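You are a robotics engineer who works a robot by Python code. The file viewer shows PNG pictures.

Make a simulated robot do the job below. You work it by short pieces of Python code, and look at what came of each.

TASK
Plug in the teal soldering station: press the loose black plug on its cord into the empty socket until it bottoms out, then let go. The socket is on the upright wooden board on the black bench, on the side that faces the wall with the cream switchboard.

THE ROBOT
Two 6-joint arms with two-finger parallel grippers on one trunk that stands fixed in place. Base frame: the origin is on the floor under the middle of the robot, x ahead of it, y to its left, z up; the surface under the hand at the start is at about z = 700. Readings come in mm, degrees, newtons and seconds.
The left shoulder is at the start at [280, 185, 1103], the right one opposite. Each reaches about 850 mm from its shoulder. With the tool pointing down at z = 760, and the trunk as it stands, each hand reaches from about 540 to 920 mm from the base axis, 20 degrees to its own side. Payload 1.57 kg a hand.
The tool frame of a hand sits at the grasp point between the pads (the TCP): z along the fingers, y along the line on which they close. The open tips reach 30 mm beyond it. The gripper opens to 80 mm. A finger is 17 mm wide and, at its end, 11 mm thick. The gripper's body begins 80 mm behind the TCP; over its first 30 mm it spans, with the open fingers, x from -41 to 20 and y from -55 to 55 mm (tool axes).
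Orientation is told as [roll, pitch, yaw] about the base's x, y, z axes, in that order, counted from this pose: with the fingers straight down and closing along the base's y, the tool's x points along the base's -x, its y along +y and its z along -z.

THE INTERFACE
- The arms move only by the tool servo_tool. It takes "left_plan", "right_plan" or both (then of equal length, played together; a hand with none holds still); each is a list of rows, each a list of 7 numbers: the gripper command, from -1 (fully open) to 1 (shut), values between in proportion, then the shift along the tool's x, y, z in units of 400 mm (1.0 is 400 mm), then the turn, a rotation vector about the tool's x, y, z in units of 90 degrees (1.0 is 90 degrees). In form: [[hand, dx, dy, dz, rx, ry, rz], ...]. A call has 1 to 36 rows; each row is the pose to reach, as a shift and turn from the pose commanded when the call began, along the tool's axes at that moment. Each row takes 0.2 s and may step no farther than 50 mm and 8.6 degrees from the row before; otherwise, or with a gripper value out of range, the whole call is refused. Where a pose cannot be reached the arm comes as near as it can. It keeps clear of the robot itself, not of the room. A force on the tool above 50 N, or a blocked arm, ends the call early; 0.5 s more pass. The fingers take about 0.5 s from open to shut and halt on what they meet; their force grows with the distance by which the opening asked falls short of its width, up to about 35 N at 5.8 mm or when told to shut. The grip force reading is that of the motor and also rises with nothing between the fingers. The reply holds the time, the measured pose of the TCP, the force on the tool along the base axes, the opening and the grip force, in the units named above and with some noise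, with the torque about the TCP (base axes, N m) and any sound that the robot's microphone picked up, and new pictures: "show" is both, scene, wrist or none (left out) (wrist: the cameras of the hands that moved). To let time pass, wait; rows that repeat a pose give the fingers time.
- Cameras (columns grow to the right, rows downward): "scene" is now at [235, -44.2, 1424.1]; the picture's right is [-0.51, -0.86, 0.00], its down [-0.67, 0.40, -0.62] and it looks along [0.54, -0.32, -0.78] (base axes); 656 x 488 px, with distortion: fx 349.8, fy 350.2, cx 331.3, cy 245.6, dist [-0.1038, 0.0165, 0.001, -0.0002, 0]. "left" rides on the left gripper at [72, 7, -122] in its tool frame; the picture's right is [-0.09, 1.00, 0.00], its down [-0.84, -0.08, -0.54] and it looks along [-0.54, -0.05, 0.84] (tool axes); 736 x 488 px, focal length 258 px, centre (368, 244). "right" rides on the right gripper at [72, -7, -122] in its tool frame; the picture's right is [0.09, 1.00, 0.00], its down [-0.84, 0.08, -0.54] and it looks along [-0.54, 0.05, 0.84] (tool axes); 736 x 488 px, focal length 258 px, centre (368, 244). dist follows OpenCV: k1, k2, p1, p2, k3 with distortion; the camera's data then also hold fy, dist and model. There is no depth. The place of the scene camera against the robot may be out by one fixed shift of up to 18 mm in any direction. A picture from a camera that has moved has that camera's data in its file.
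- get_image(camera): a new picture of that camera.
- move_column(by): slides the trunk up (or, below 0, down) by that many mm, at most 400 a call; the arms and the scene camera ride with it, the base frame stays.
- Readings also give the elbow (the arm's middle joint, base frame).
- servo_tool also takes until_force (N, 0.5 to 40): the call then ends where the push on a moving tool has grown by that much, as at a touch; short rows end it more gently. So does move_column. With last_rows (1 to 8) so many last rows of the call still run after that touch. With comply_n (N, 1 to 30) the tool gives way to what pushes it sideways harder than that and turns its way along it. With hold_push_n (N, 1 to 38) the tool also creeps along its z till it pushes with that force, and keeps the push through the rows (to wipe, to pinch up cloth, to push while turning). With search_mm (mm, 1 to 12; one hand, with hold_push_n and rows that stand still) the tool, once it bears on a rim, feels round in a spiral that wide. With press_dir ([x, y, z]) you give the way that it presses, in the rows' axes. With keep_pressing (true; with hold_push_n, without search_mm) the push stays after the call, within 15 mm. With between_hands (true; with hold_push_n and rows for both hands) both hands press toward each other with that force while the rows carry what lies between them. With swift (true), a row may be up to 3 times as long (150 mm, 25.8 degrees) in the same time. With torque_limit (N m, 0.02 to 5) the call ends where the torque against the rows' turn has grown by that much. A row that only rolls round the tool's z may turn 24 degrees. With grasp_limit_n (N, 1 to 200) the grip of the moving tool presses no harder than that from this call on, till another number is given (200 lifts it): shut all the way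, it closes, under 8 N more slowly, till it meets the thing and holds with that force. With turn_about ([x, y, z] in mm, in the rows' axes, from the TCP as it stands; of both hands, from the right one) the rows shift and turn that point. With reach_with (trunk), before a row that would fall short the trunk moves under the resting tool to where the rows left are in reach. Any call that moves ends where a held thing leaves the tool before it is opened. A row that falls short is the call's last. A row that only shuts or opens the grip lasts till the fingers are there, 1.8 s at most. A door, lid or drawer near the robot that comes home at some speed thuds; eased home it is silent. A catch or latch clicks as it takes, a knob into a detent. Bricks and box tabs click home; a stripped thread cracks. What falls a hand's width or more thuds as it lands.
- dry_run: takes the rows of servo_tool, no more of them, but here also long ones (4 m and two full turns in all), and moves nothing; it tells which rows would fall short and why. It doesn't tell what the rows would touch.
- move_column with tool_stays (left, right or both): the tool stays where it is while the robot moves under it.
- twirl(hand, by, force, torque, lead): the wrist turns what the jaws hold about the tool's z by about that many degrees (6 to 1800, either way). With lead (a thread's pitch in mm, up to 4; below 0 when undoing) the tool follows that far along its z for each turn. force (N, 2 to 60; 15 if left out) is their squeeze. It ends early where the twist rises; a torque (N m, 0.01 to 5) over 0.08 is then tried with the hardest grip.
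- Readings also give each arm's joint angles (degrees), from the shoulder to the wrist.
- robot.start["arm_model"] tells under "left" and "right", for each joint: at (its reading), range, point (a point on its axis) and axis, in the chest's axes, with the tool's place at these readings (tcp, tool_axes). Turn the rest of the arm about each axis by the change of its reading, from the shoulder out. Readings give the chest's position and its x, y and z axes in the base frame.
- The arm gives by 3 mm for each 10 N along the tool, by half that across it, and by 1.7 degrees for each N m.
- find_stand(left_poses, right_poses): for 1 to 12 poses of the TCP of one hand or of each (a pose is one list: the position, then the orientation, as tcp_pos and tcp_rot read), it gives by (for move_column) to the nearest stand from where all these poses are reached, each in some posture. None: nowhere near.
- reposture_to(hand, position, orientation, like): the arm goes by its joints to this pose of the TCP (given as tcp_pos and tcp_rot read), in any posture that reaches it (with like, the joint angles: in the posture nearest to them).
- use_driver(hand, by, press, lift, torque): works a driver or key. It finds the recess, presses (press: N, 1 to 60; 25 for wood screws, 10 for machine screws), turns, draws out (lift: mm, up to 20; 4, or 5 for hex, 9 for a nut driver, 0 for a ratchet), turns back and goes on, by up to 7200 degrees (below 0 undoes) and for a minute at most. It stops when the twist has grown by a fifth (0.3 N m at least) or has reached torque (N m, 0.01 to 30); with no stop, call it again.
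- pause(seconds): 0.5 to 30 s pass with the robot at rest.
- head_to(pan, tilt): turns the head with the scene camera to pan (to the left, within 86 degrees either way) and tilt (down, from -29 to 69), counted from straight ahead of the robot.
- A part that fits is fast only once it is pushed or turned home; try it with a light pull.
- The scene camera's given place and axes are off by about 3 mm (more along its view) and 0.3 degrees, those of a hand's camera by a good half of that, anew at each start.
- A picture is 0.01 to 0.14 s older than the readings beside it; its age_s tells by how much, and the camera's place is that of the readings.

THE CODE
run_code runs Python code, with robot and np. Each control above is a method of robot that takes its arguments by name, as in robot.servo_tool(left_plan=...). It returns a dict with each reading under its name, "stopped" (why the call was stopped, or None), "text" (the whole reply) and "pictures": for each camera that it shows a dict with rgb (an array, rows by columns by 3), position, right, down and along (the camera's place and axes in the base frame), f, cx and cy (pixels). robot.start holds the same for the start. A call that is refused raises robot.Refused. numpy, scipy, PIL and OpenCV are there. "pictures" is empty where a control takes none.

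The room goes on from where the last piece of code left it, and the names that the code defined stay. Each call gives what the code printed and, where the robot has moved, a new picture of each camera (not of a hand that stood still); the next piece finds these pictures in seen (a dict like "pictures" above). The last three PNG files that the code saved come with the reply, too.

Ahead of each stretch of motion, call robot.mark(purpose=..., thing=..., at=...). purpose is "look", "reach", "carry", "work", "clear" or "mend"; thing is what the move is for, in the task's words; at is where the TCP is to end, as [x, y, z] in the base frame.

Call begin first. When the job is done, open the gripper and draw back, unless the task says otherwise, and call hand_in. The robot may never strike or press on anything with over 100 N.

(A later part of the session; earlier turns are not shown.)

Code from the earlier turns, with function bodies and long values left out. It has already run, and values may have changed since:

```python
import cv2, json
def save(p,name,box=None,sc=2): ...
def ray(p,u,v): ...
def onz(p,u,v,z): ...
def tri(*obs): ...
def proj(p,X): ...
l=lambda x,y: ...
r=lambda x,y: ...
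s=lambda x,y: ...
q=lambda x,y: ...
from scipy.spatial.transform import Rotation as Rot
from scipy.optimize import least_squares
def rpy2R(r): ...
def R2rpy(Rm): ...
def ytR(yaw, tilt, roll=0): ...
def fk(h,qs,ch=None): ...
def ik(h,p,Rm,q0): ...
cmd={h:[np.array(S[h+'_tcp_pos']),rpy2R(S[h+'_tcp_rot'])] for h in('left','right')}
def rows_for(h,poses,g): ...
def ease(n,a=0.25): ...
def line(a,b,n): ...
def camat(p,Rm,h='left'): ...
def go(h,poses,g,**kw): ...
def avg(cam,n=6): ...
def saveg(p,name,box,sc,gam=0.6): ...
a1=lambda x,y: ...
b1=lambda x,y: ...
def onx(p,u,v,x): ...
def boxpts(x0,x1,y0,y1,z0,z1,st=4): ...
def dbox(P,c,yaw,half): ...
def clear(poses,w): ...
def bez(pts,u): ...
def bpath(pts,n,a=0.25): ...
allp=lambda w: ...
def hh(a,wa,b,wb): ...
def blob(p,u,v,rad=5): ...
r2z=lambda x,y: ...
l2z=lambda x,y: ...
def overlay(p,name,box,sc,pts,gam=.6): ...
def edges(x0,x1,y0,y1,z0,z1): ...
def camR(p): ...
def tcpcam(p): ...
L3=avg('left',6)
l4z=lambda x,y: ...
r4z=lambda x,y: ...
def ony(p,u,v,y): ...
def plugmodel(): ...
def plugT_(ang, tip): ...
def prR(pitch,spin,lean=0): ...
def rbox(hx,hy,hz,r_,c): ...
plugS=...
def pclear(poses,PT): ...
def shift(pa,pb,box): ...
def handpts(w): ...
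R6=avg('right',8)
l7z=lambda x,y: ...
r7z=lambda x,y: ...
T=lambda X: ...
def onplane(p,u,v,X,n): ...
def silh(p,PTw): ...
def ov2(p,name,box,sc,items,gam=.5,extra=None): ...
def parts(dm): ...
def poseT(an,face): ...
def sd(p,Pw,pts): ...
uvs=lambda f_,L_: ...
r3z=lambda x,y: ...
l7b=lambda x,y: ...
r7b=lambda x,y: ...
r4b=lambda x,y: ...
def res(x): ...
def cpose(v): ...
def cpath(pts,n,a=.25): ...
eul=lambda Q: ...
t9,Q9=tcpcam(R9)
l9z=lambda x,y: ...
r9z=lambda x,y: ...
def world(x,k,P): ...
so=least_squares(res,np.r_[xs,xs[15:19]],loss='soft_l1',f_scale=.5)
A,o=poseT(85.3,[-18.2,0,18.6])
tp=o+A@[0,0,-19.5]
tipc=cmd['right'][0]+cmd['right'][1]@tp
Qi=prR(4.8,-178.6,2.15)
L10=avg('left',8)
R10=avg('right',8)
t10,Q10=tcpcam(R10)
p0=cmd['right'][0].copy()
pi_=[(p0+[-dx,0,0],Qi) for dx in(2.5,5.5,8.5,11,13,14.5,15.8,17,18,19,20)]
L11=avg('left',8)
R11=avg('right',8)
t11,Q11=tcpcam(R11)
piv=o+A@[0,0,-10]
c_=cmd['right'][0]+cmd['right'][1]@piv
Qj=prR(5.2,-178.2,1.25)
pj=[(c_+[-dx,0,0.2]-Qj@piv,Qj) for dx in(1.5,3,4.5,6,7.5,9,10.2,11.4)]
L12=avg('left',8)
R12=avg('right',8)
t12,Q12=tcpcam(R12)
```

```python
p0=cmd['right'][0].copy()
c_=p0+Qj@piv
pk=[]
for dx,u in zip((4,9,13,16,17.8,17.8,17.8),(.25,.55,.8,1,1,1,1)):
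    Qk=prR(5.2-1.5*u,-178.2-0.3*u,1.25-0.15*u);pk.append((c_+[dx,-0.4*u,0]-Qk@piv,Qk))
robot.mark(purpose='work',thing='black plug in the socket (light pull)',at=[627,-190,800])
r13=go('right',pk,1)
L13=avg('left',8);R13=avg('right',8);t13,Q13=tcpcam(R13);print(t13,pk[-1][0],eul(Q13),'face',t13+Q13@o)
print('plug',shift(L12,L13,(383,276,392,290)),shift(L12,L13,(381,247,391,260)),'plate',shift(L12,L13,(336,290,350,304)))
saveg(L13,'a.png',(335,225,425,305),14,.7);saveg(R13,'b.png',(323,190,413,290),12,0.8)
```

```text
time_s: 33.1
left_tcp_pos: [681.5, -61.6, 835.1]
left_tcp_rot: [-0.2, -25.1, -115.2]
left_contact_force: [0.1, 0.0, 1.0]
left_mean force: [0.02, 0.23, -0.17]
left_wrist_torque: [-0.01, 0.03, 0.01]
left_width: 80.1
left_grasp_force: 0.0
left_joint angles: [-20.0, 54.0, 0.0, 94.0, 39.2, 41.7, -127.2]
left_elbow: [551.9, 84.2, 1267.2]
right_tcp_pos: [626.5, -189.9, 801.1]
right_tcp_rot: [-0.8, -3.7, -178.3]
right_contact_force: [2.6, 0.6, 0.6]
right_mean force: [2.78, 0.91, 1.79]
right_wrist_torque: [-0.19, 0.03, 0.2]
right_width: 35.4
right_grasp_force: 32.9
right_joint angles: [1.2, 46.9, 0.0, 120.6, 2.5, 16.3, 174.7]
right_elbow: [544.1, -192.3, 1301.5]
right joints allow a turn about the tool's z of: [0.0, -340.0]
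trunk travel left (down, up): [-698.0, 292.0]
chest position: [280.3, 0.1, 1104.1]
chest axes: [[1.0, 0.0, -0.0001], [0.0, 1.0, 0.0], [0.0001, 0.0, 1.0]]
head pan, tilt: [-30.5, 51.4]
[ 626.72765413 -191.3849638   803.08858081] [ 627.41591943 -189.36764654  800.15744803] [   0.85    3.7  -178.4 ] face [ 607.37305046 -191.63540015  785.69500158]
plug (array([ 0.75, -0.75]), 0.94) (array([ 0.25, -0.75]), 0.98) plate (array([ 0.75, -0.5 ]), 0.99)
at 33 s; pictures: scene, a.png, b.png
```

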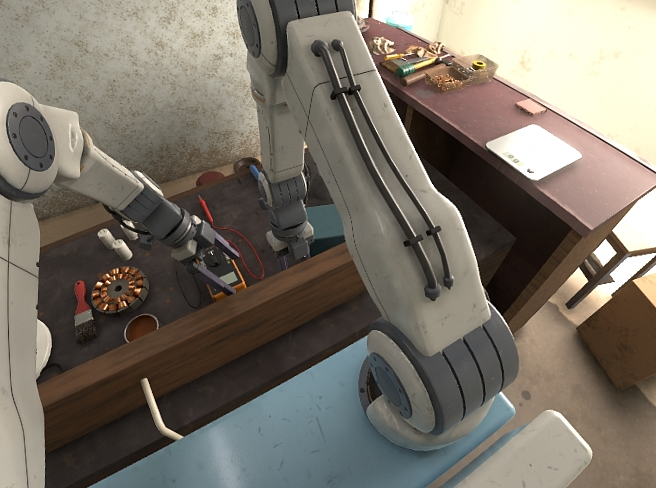

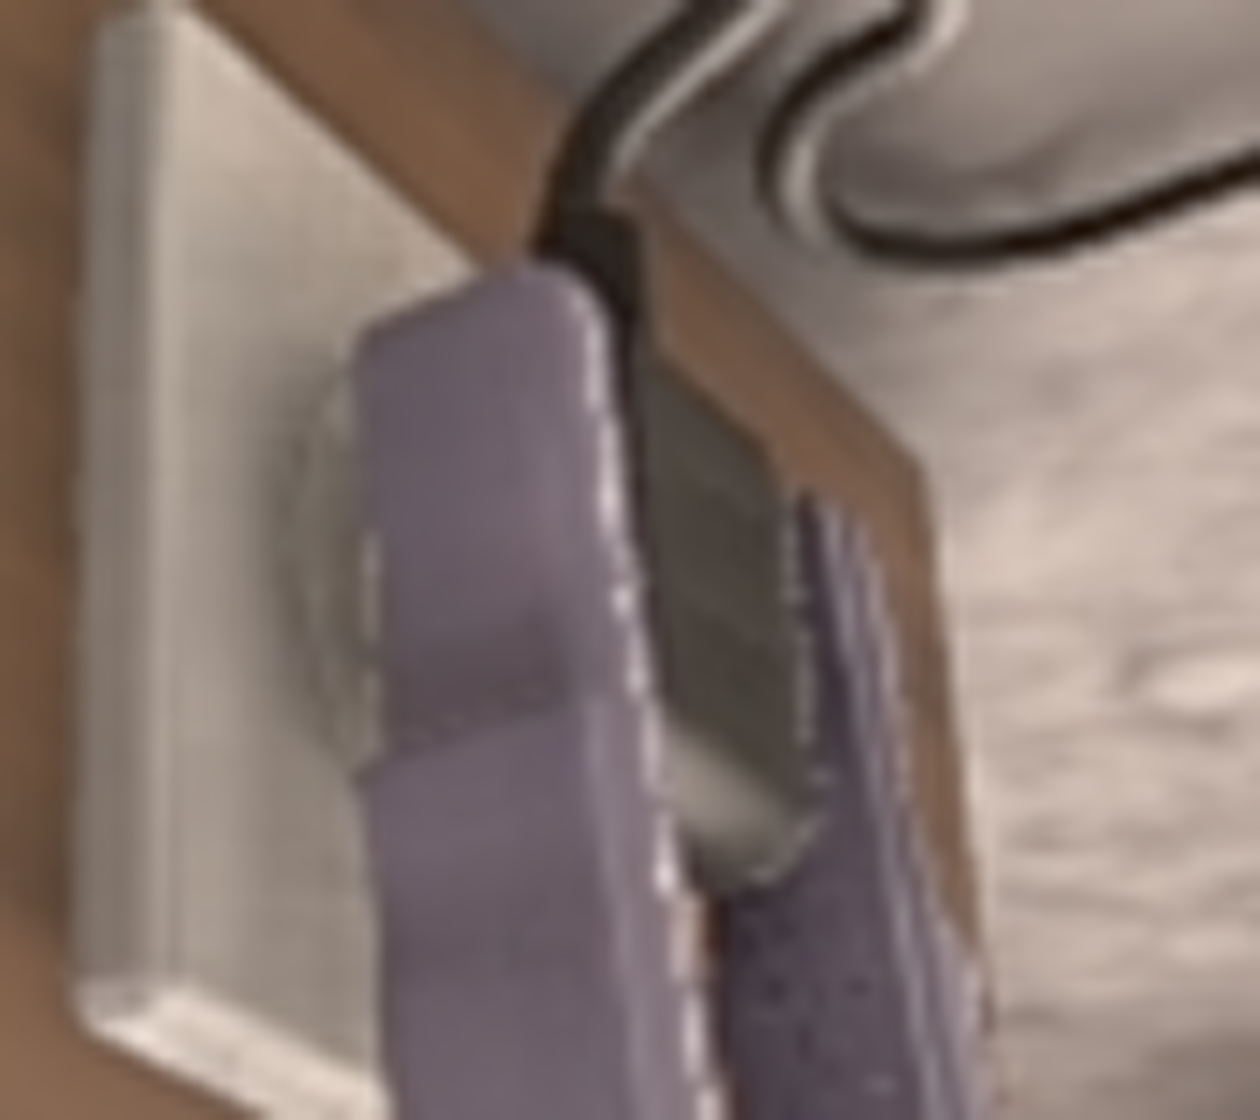

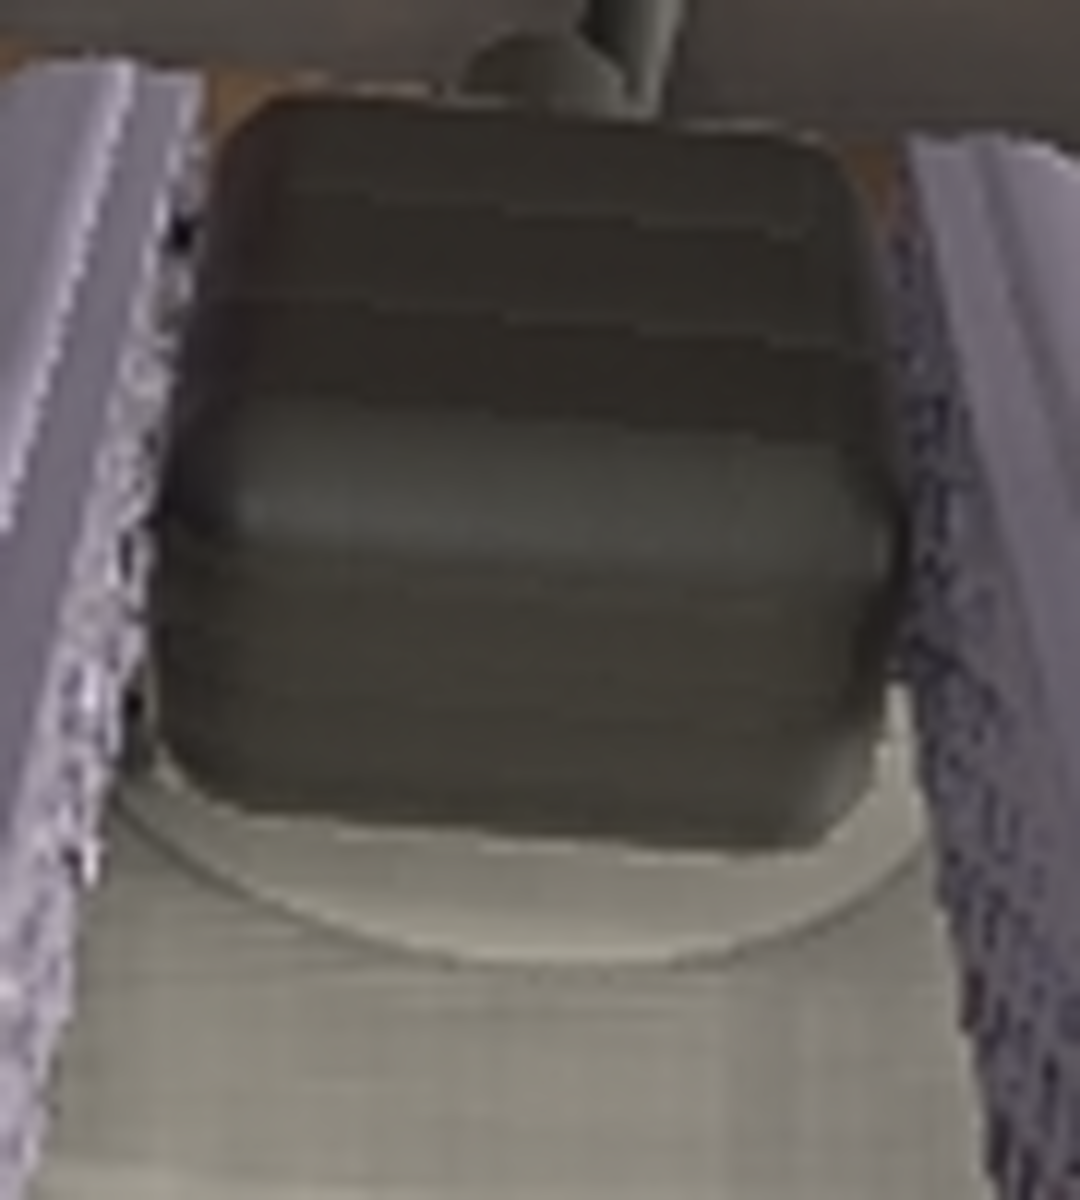

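```python
p0=cmd['right'][0].copy()
pk=[(p0+[dx,0,0.3],Qk) for dx in(2.2,4,4,4)]
r14=go('right',pk,1)
L14=avg('left',8);R14=avg('right',8);t14,Q14=tcpcam(R14)
print('circle in hand cam 12->14',shift(R12,R14,(350,266,390,276)),'plug',shift(R12,R14,(340,245,396,264)))
print('plug',shift(L13,L14,(383,276,392,290)),'plate',shift(L13,L14,(336,290,350,304)))
# hand camera pose against the plate, by aligning the board plane's texture with the picture before entry
def plane_img(p,x,dt=np.zeros(3),dr=np.zeros(3),ys=None,zs=None):
    Rm=Rot.from_rotvec(dr).as_matrix();c=dict(f=p['f'],cx=p['cx'],cy=p['cy'],position=p['position']+dt,right=Rm@p['right'],down=Rm@p['down'],along=Rm@p['along']);return c
for nm,p,v in(('R10',R10,None),('R11',R11,1057),('R12',R12,968)):
    if v: print(nm,onz(p,323+575/12,190+v/12,783.4+24.2).round(1))
print('circle radius',onx(R6,355,84.5,607.3).round(1),onx(R6,355.5,163,607.3).round(1),onx(R6,309,125,607.3).round(1),onx(R6,401,122,607.3).round(1))
ps_=parts(so.x[:6]);Aw=np.array([[0,0,1.],[0,-1,0],[1,0,0]]).T
def ov3(p,name,box,sc,gam=.7):
    saveg(p,name,box,sc,gam);im=cv2.imread(name)
    for gap,col in((0,(0,255,0)),(3,(0,0,255))):
        h=silh(p,ps_[0]@Aw.T+[607.2+gap,-190.3,783.4]);cv2.polylines(im,[((h-box[:2])*sc).round().astype(np.int32)],True,col,1,cv2.LINE_AA)
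    C=np.array([[607.2,-190.3+24.2*np.cos(a),783.4+24.2*np.sin(a)] for a in np.arange(0,6.28,.1)])
    for u,v in proj(p,C): cv2.circle(im,(int((u-box[0])*sc),int((v-box[1])*sc)),2,(255,0,0),-1)
    cv2.imwrite(name,im)
ov3(L14,'a.png',(335,225,425,305),14);ov3(R14,'b.png',(323,190,413,290),12)
```

```text
time_s: 33.9
left_tcp_pos: [681.2, -61.8, 835.4]
left_tcp_rot: [-0.2, -25.1, -115.3]
left_contact_force: [-1.1, 0.4, -0.2]
left_mean force: [-0.02, -0.1, 0.06]
left_wrist_torque: [-0.02, -0.02, 0.02]
left_width: 80.1
left_grasp_force: 0.1
left_joint angles: [-20.0, 54.0, 0.0, 94.0, 39.2, 41.7, -127.2]
left_elbow: [548.7, 86.2, 1268.8]
right_tcp_pos: [626.6, -189.9, 800.8]
right_tcp_rot: [-1.0, -4.2, -178.3]
right_contact_force: [-5.6, 0.3, 1.5]
right_mean force: [-4.23, -0.07, 1.52]
right_wrist_torque: [-0.25, 0.06, 0.01]
right_width: 35.4
right_grasp_force: 32.9
right_joint angles: [1.3, 47.1, 0.0, 120.0, 2.5, 17.1, 174.6]
right_elbow: [546.3, -190.2, 1302.1]
right joints allow a turn about the tool's z of: [0.0, -340.0]
trunk travel left (down, up): [-698.0, 292.0]
chest position: [280.1, 0.1, 1104.2]
chest axes: [[1.0, -0.0001, 0.0001], [0.0001, 1.0, 0.0], [-0.0001, 0.0, 1.0]]
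head pan, tilt: [-30.5, 51.4]
circle in hand cam 12->14 (array([-0.25,  0.5 ]), 0.91) plug (array([-0.125,  0.   ]), 1.0)
plug (array([ 0.   , -0.375]), 0.96) plate (array([ 0.125, -0.5  ]), 0.99)
R11 [ 605.7 -194.7  807.6]
R12 [ 606.7 -194.2  807.6]
circle radius [ 607.3 -190.8  809.4] [ 607.3 -188.4  759. ] [ 607.3 -214.3  788.2] [ 607.3 -164.4  788.5]
at 34 s; pictures: scene, a.png, b.png
```

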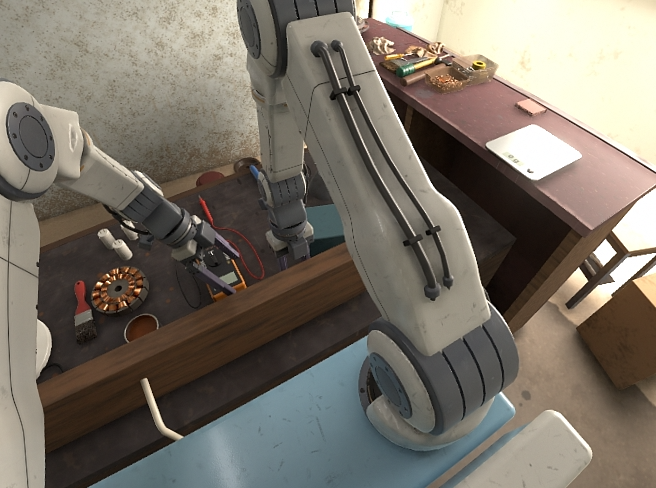

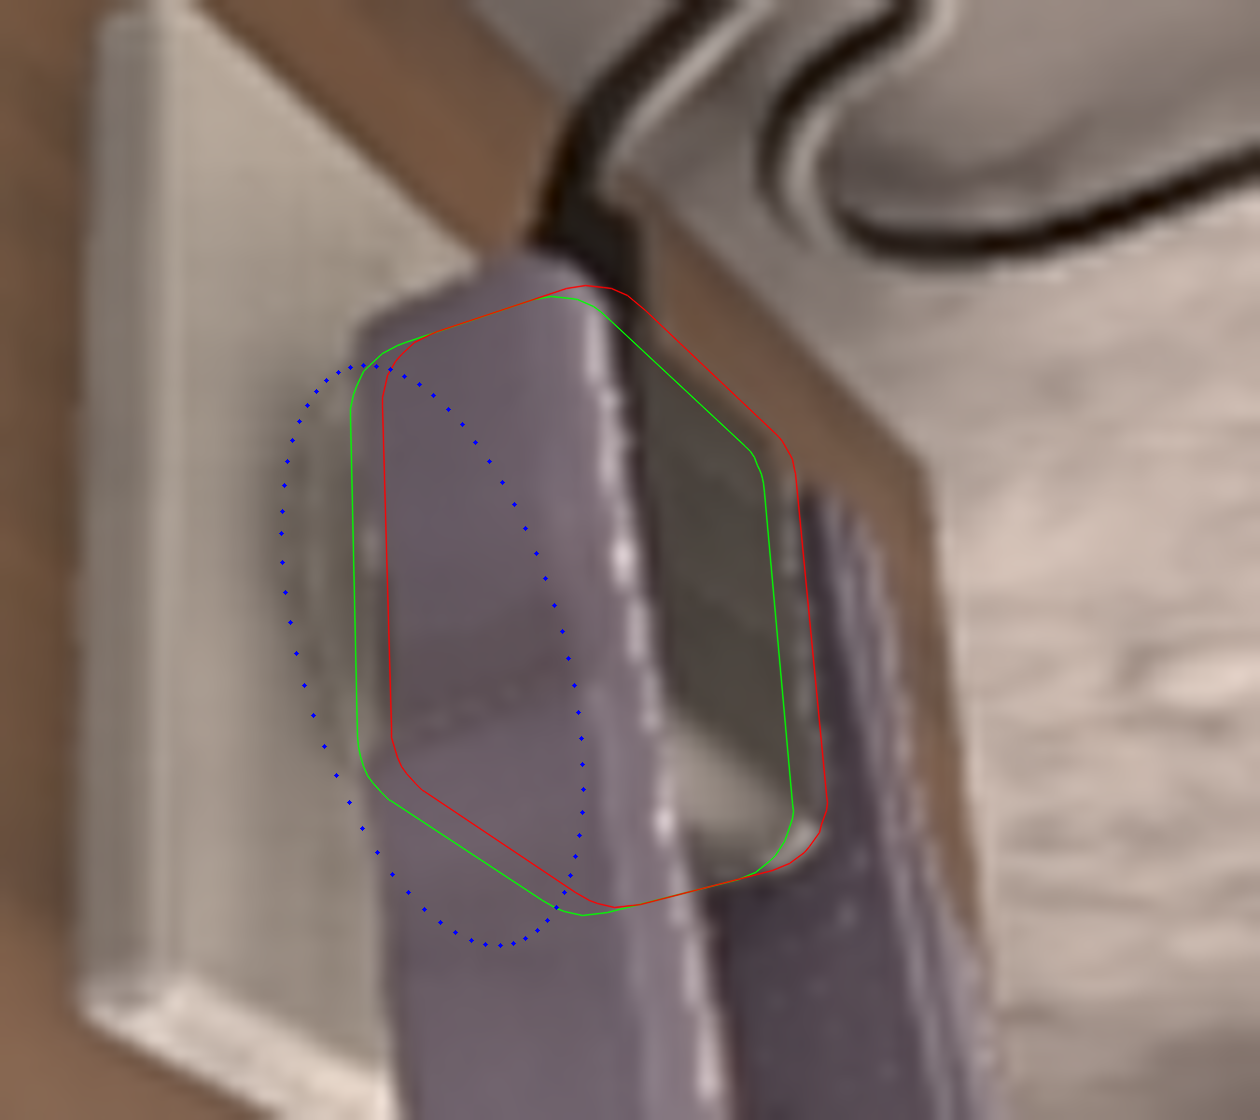

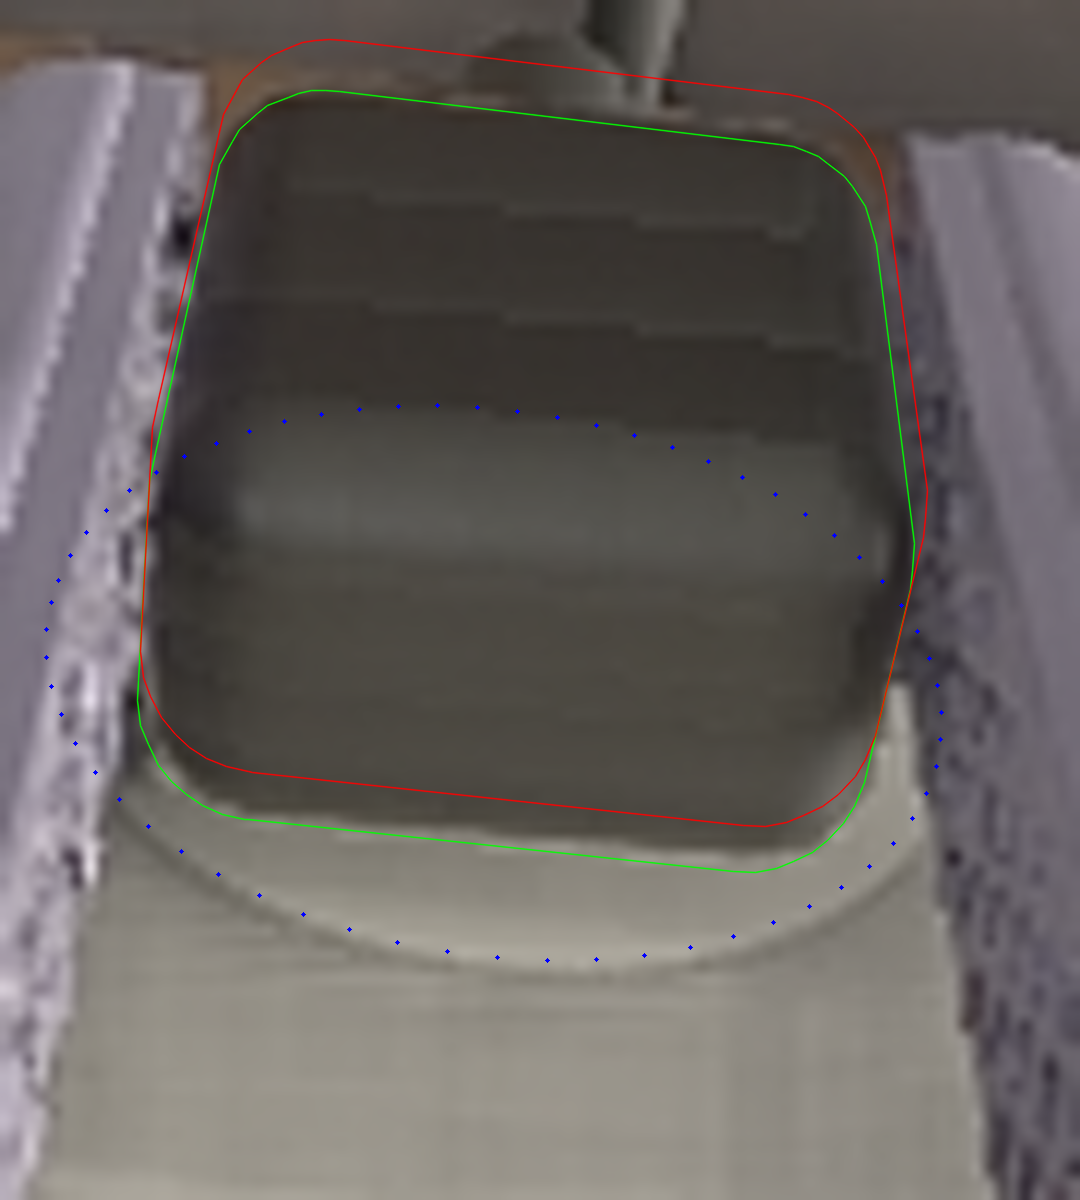

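```python
p0=cmd['right'][0]+[-2.3,0,0.2]
E=np.array([680,-198,915.]);n=8
pw=[(p0,Qk),(p0,Qk)]
for u in ease(n,.35):
    pw.append((bez([p0,p0+[8,0,55],E],u),prR(3.7,-178.5+12*u*u,1.1*(1-u*u))))
gw=[1,-0.35]+list(np.linspace(-.5,-1,4))+[-1]*4
c1=clear(pw,80);c3=[float(hh(cmd['left'],80,b,80)) for b in pw];print(c1,c3)
assert min(v[0] for v in c1.values())>5 and min(c3)>15
robot.mark(purpose='clear',thing='black plug in the socket',at=E.tolist())
r15=go('right',pw,gw)
L15=avg('left',10);R15=avg('right',10)
print('plug',shift(L14,L15,(381,243,391,258)),'plate',shift(L14,L15,(336,290,350,304)))
saveg(L15,'a.png',(325,205,435,325),9,.7)
u,v=proj(R15,[615,-190,783])[0].astype(int);saveg(R15,'b.png',(u-60,v-70,u+60,v+50),9,.7)
print('station',shift(L3,L15,(525,198,545,218)),shift(L3,L15,(548,245,568,265)),'shade',shift(L3,L15,(625,250,660,275)))
```

```text
{('fing', 'board'): (19.9, 1), ('fing', 'plate'): (10.7, 1), ('body', 'board'): (22.3, 1)} [71.0, 71.0, 71.0, 71.0, 73.0, 71.0, 74.0, 72.0, 71.0, 71.0]
time_s: 36.5
left_tcp_pos: [681.4, -61.7, 835.3]
left_tcp_rot: [-0.2, -25.1, -115.2]
left_contact_force: [-1.0, 0.6, 0.7]
left_wrist_torque: [0.0, 0.0, -0.02]
left_width: 80.1
left_grasp_force: 0.0
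left_joint angles: [-20.0, 54.0, 0.0, 94.0, 39.2, 41.7, -127.2]
left_elbow: [548.7, 86.2, 1268.8]
right_tcp_pos: [679.4, -197.6, 915.0]
right_tcp_rot: [-1.1, -3.4, -166.5]
right_contact_force: [0.8, 0.8, -0.2]
right_wrist_torque: [0.01, 0.0, -0.01]
right_width: 80.0
right_grasp_force: 0.1
right_joint angles: [1.9, 34.3, 0.0, 110.1, 0.0, 39.2, 164.5]
right_elbow: [493.6, -191.8, 1354.5]
right joints allow a turn about the tool's z of: [0.0, -330.0]
trunk travel left (down, up): [-698.0, 292.0]
chest position: [280.3, 0.1, 1104.2]
chest axes: [[1.0, 0.0, -0.0001], [0.0, 1.0, 0.0], [0.0001, 0.0, 1.0]]
head pan, tilt: [-30.5, 51.4]
plug (array([0.125, 0.25 ]), 0.98) plate (array([0.25, 0.25]), 0.98)
station (array([-0.125,  0.375]), 1.0) (array([-0.25,  0.25]), 0.99) shade (array([-0.25,  0.25]), 0.99)
at 37 s; pictures: scene, right, a.png, b.png
```

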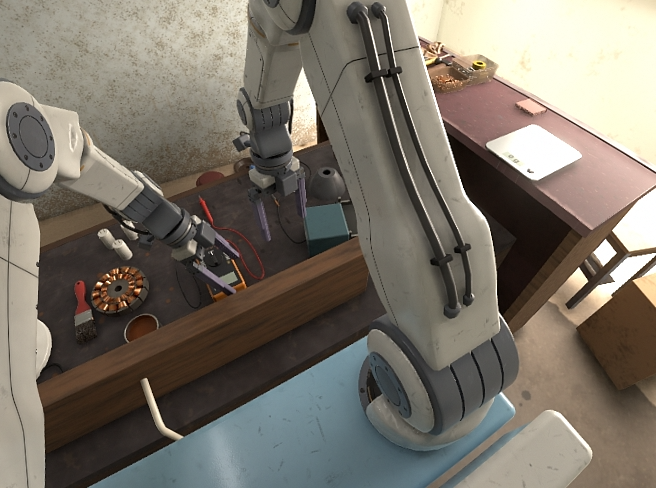

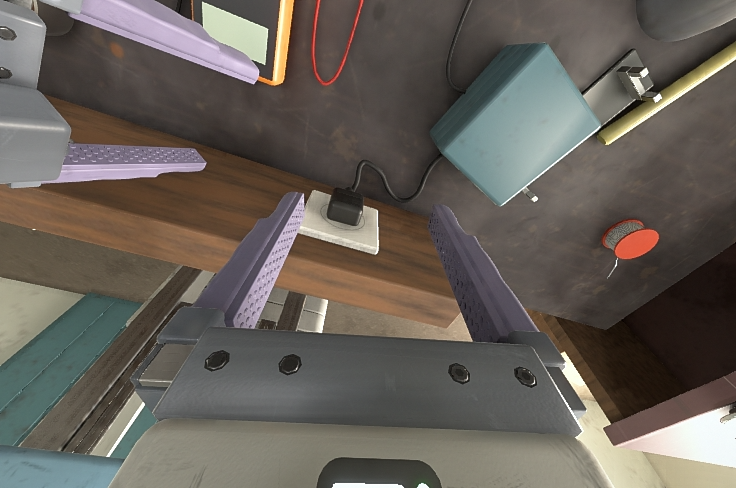

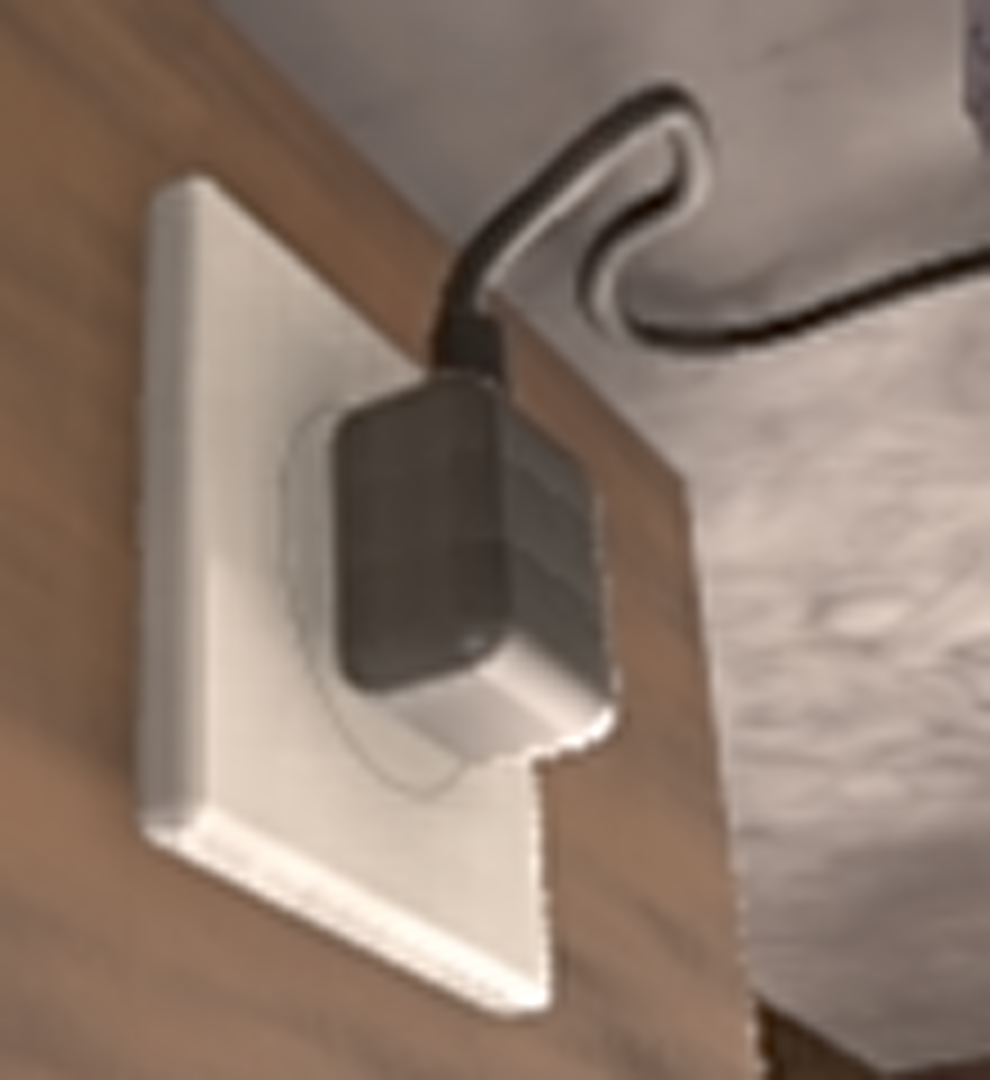

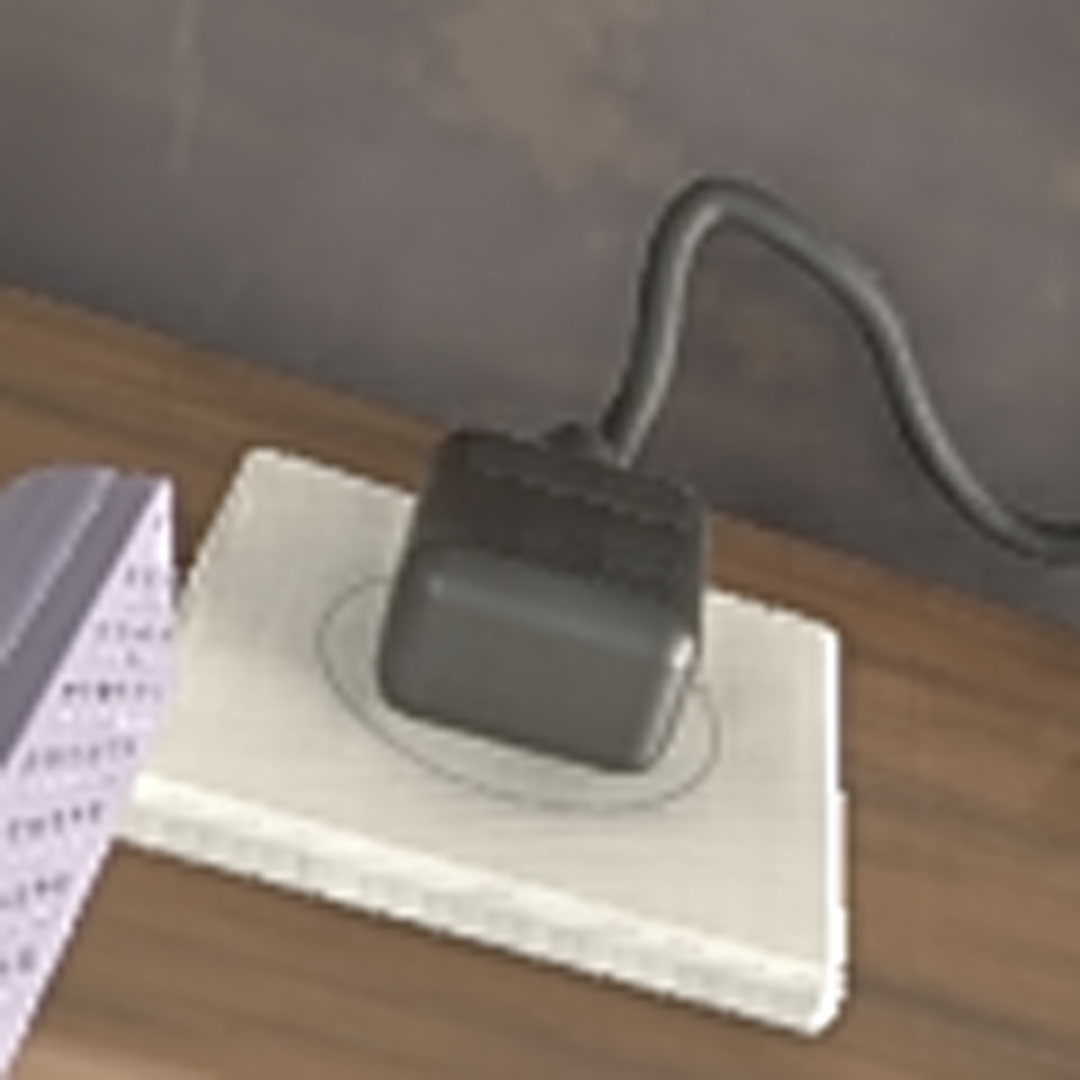

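```python
l15=lambda x,y:(L15,325+x/9,205+y/9); r15z=lambda x,y:(R15,u-60+x/9,v-70+y/9)
circ={0:uvs(l15,[(282,500),(290,445),(318,408),(288,590),(315,690),(360,765),(420,798),(455,778)]),1:uvs(r15z,[(320,640),(345,592),(345,700),(420,765),(520,803),(600,810),(690,785),(719,735)])}
bod={0:uvs(l15,[(332,470),(334,560),(337,650),(350,685),(380,400),(345,418),(540,425),(600,500),(612,650),(618,715),(560,753)]),1:uvs(r15z,[(420,720),(500,742),(580,763),(640,771),(379,680),(400,570),(430,470),(480,429),(660,473),(708,520),(703,620)])}
Cw=np.array([[607.2,-190.3+25*np.cos(a),783.4+25*np.sin(a)] for a in np.arange(0,6.28,.03)])
for k,p in enumerate((L15,R15)):
    f_=lambda x:np.r_[sd(p,Cw,np.array(circ[k])+x[:2]),sd(p,ps_[0]@Aw.T+[607.2+x[2],-190.3,783.4],np.array(bod[k])+x[:2])]
    s_=least_squares(f_,[0.1,0.1,0.1]);print('gap mm',s_.x.round(2),np.sqrt((s_.fun**2).mean()).round(2))
```

```text
gap mm [-1.28 -0.22  1.09] 0.28
gap mm [1.08 0.37 0.85] 0.39
at 37 s; pictures: none, as the robot has not moved
```

Request:
hand_in()

```text
Handed in.
```

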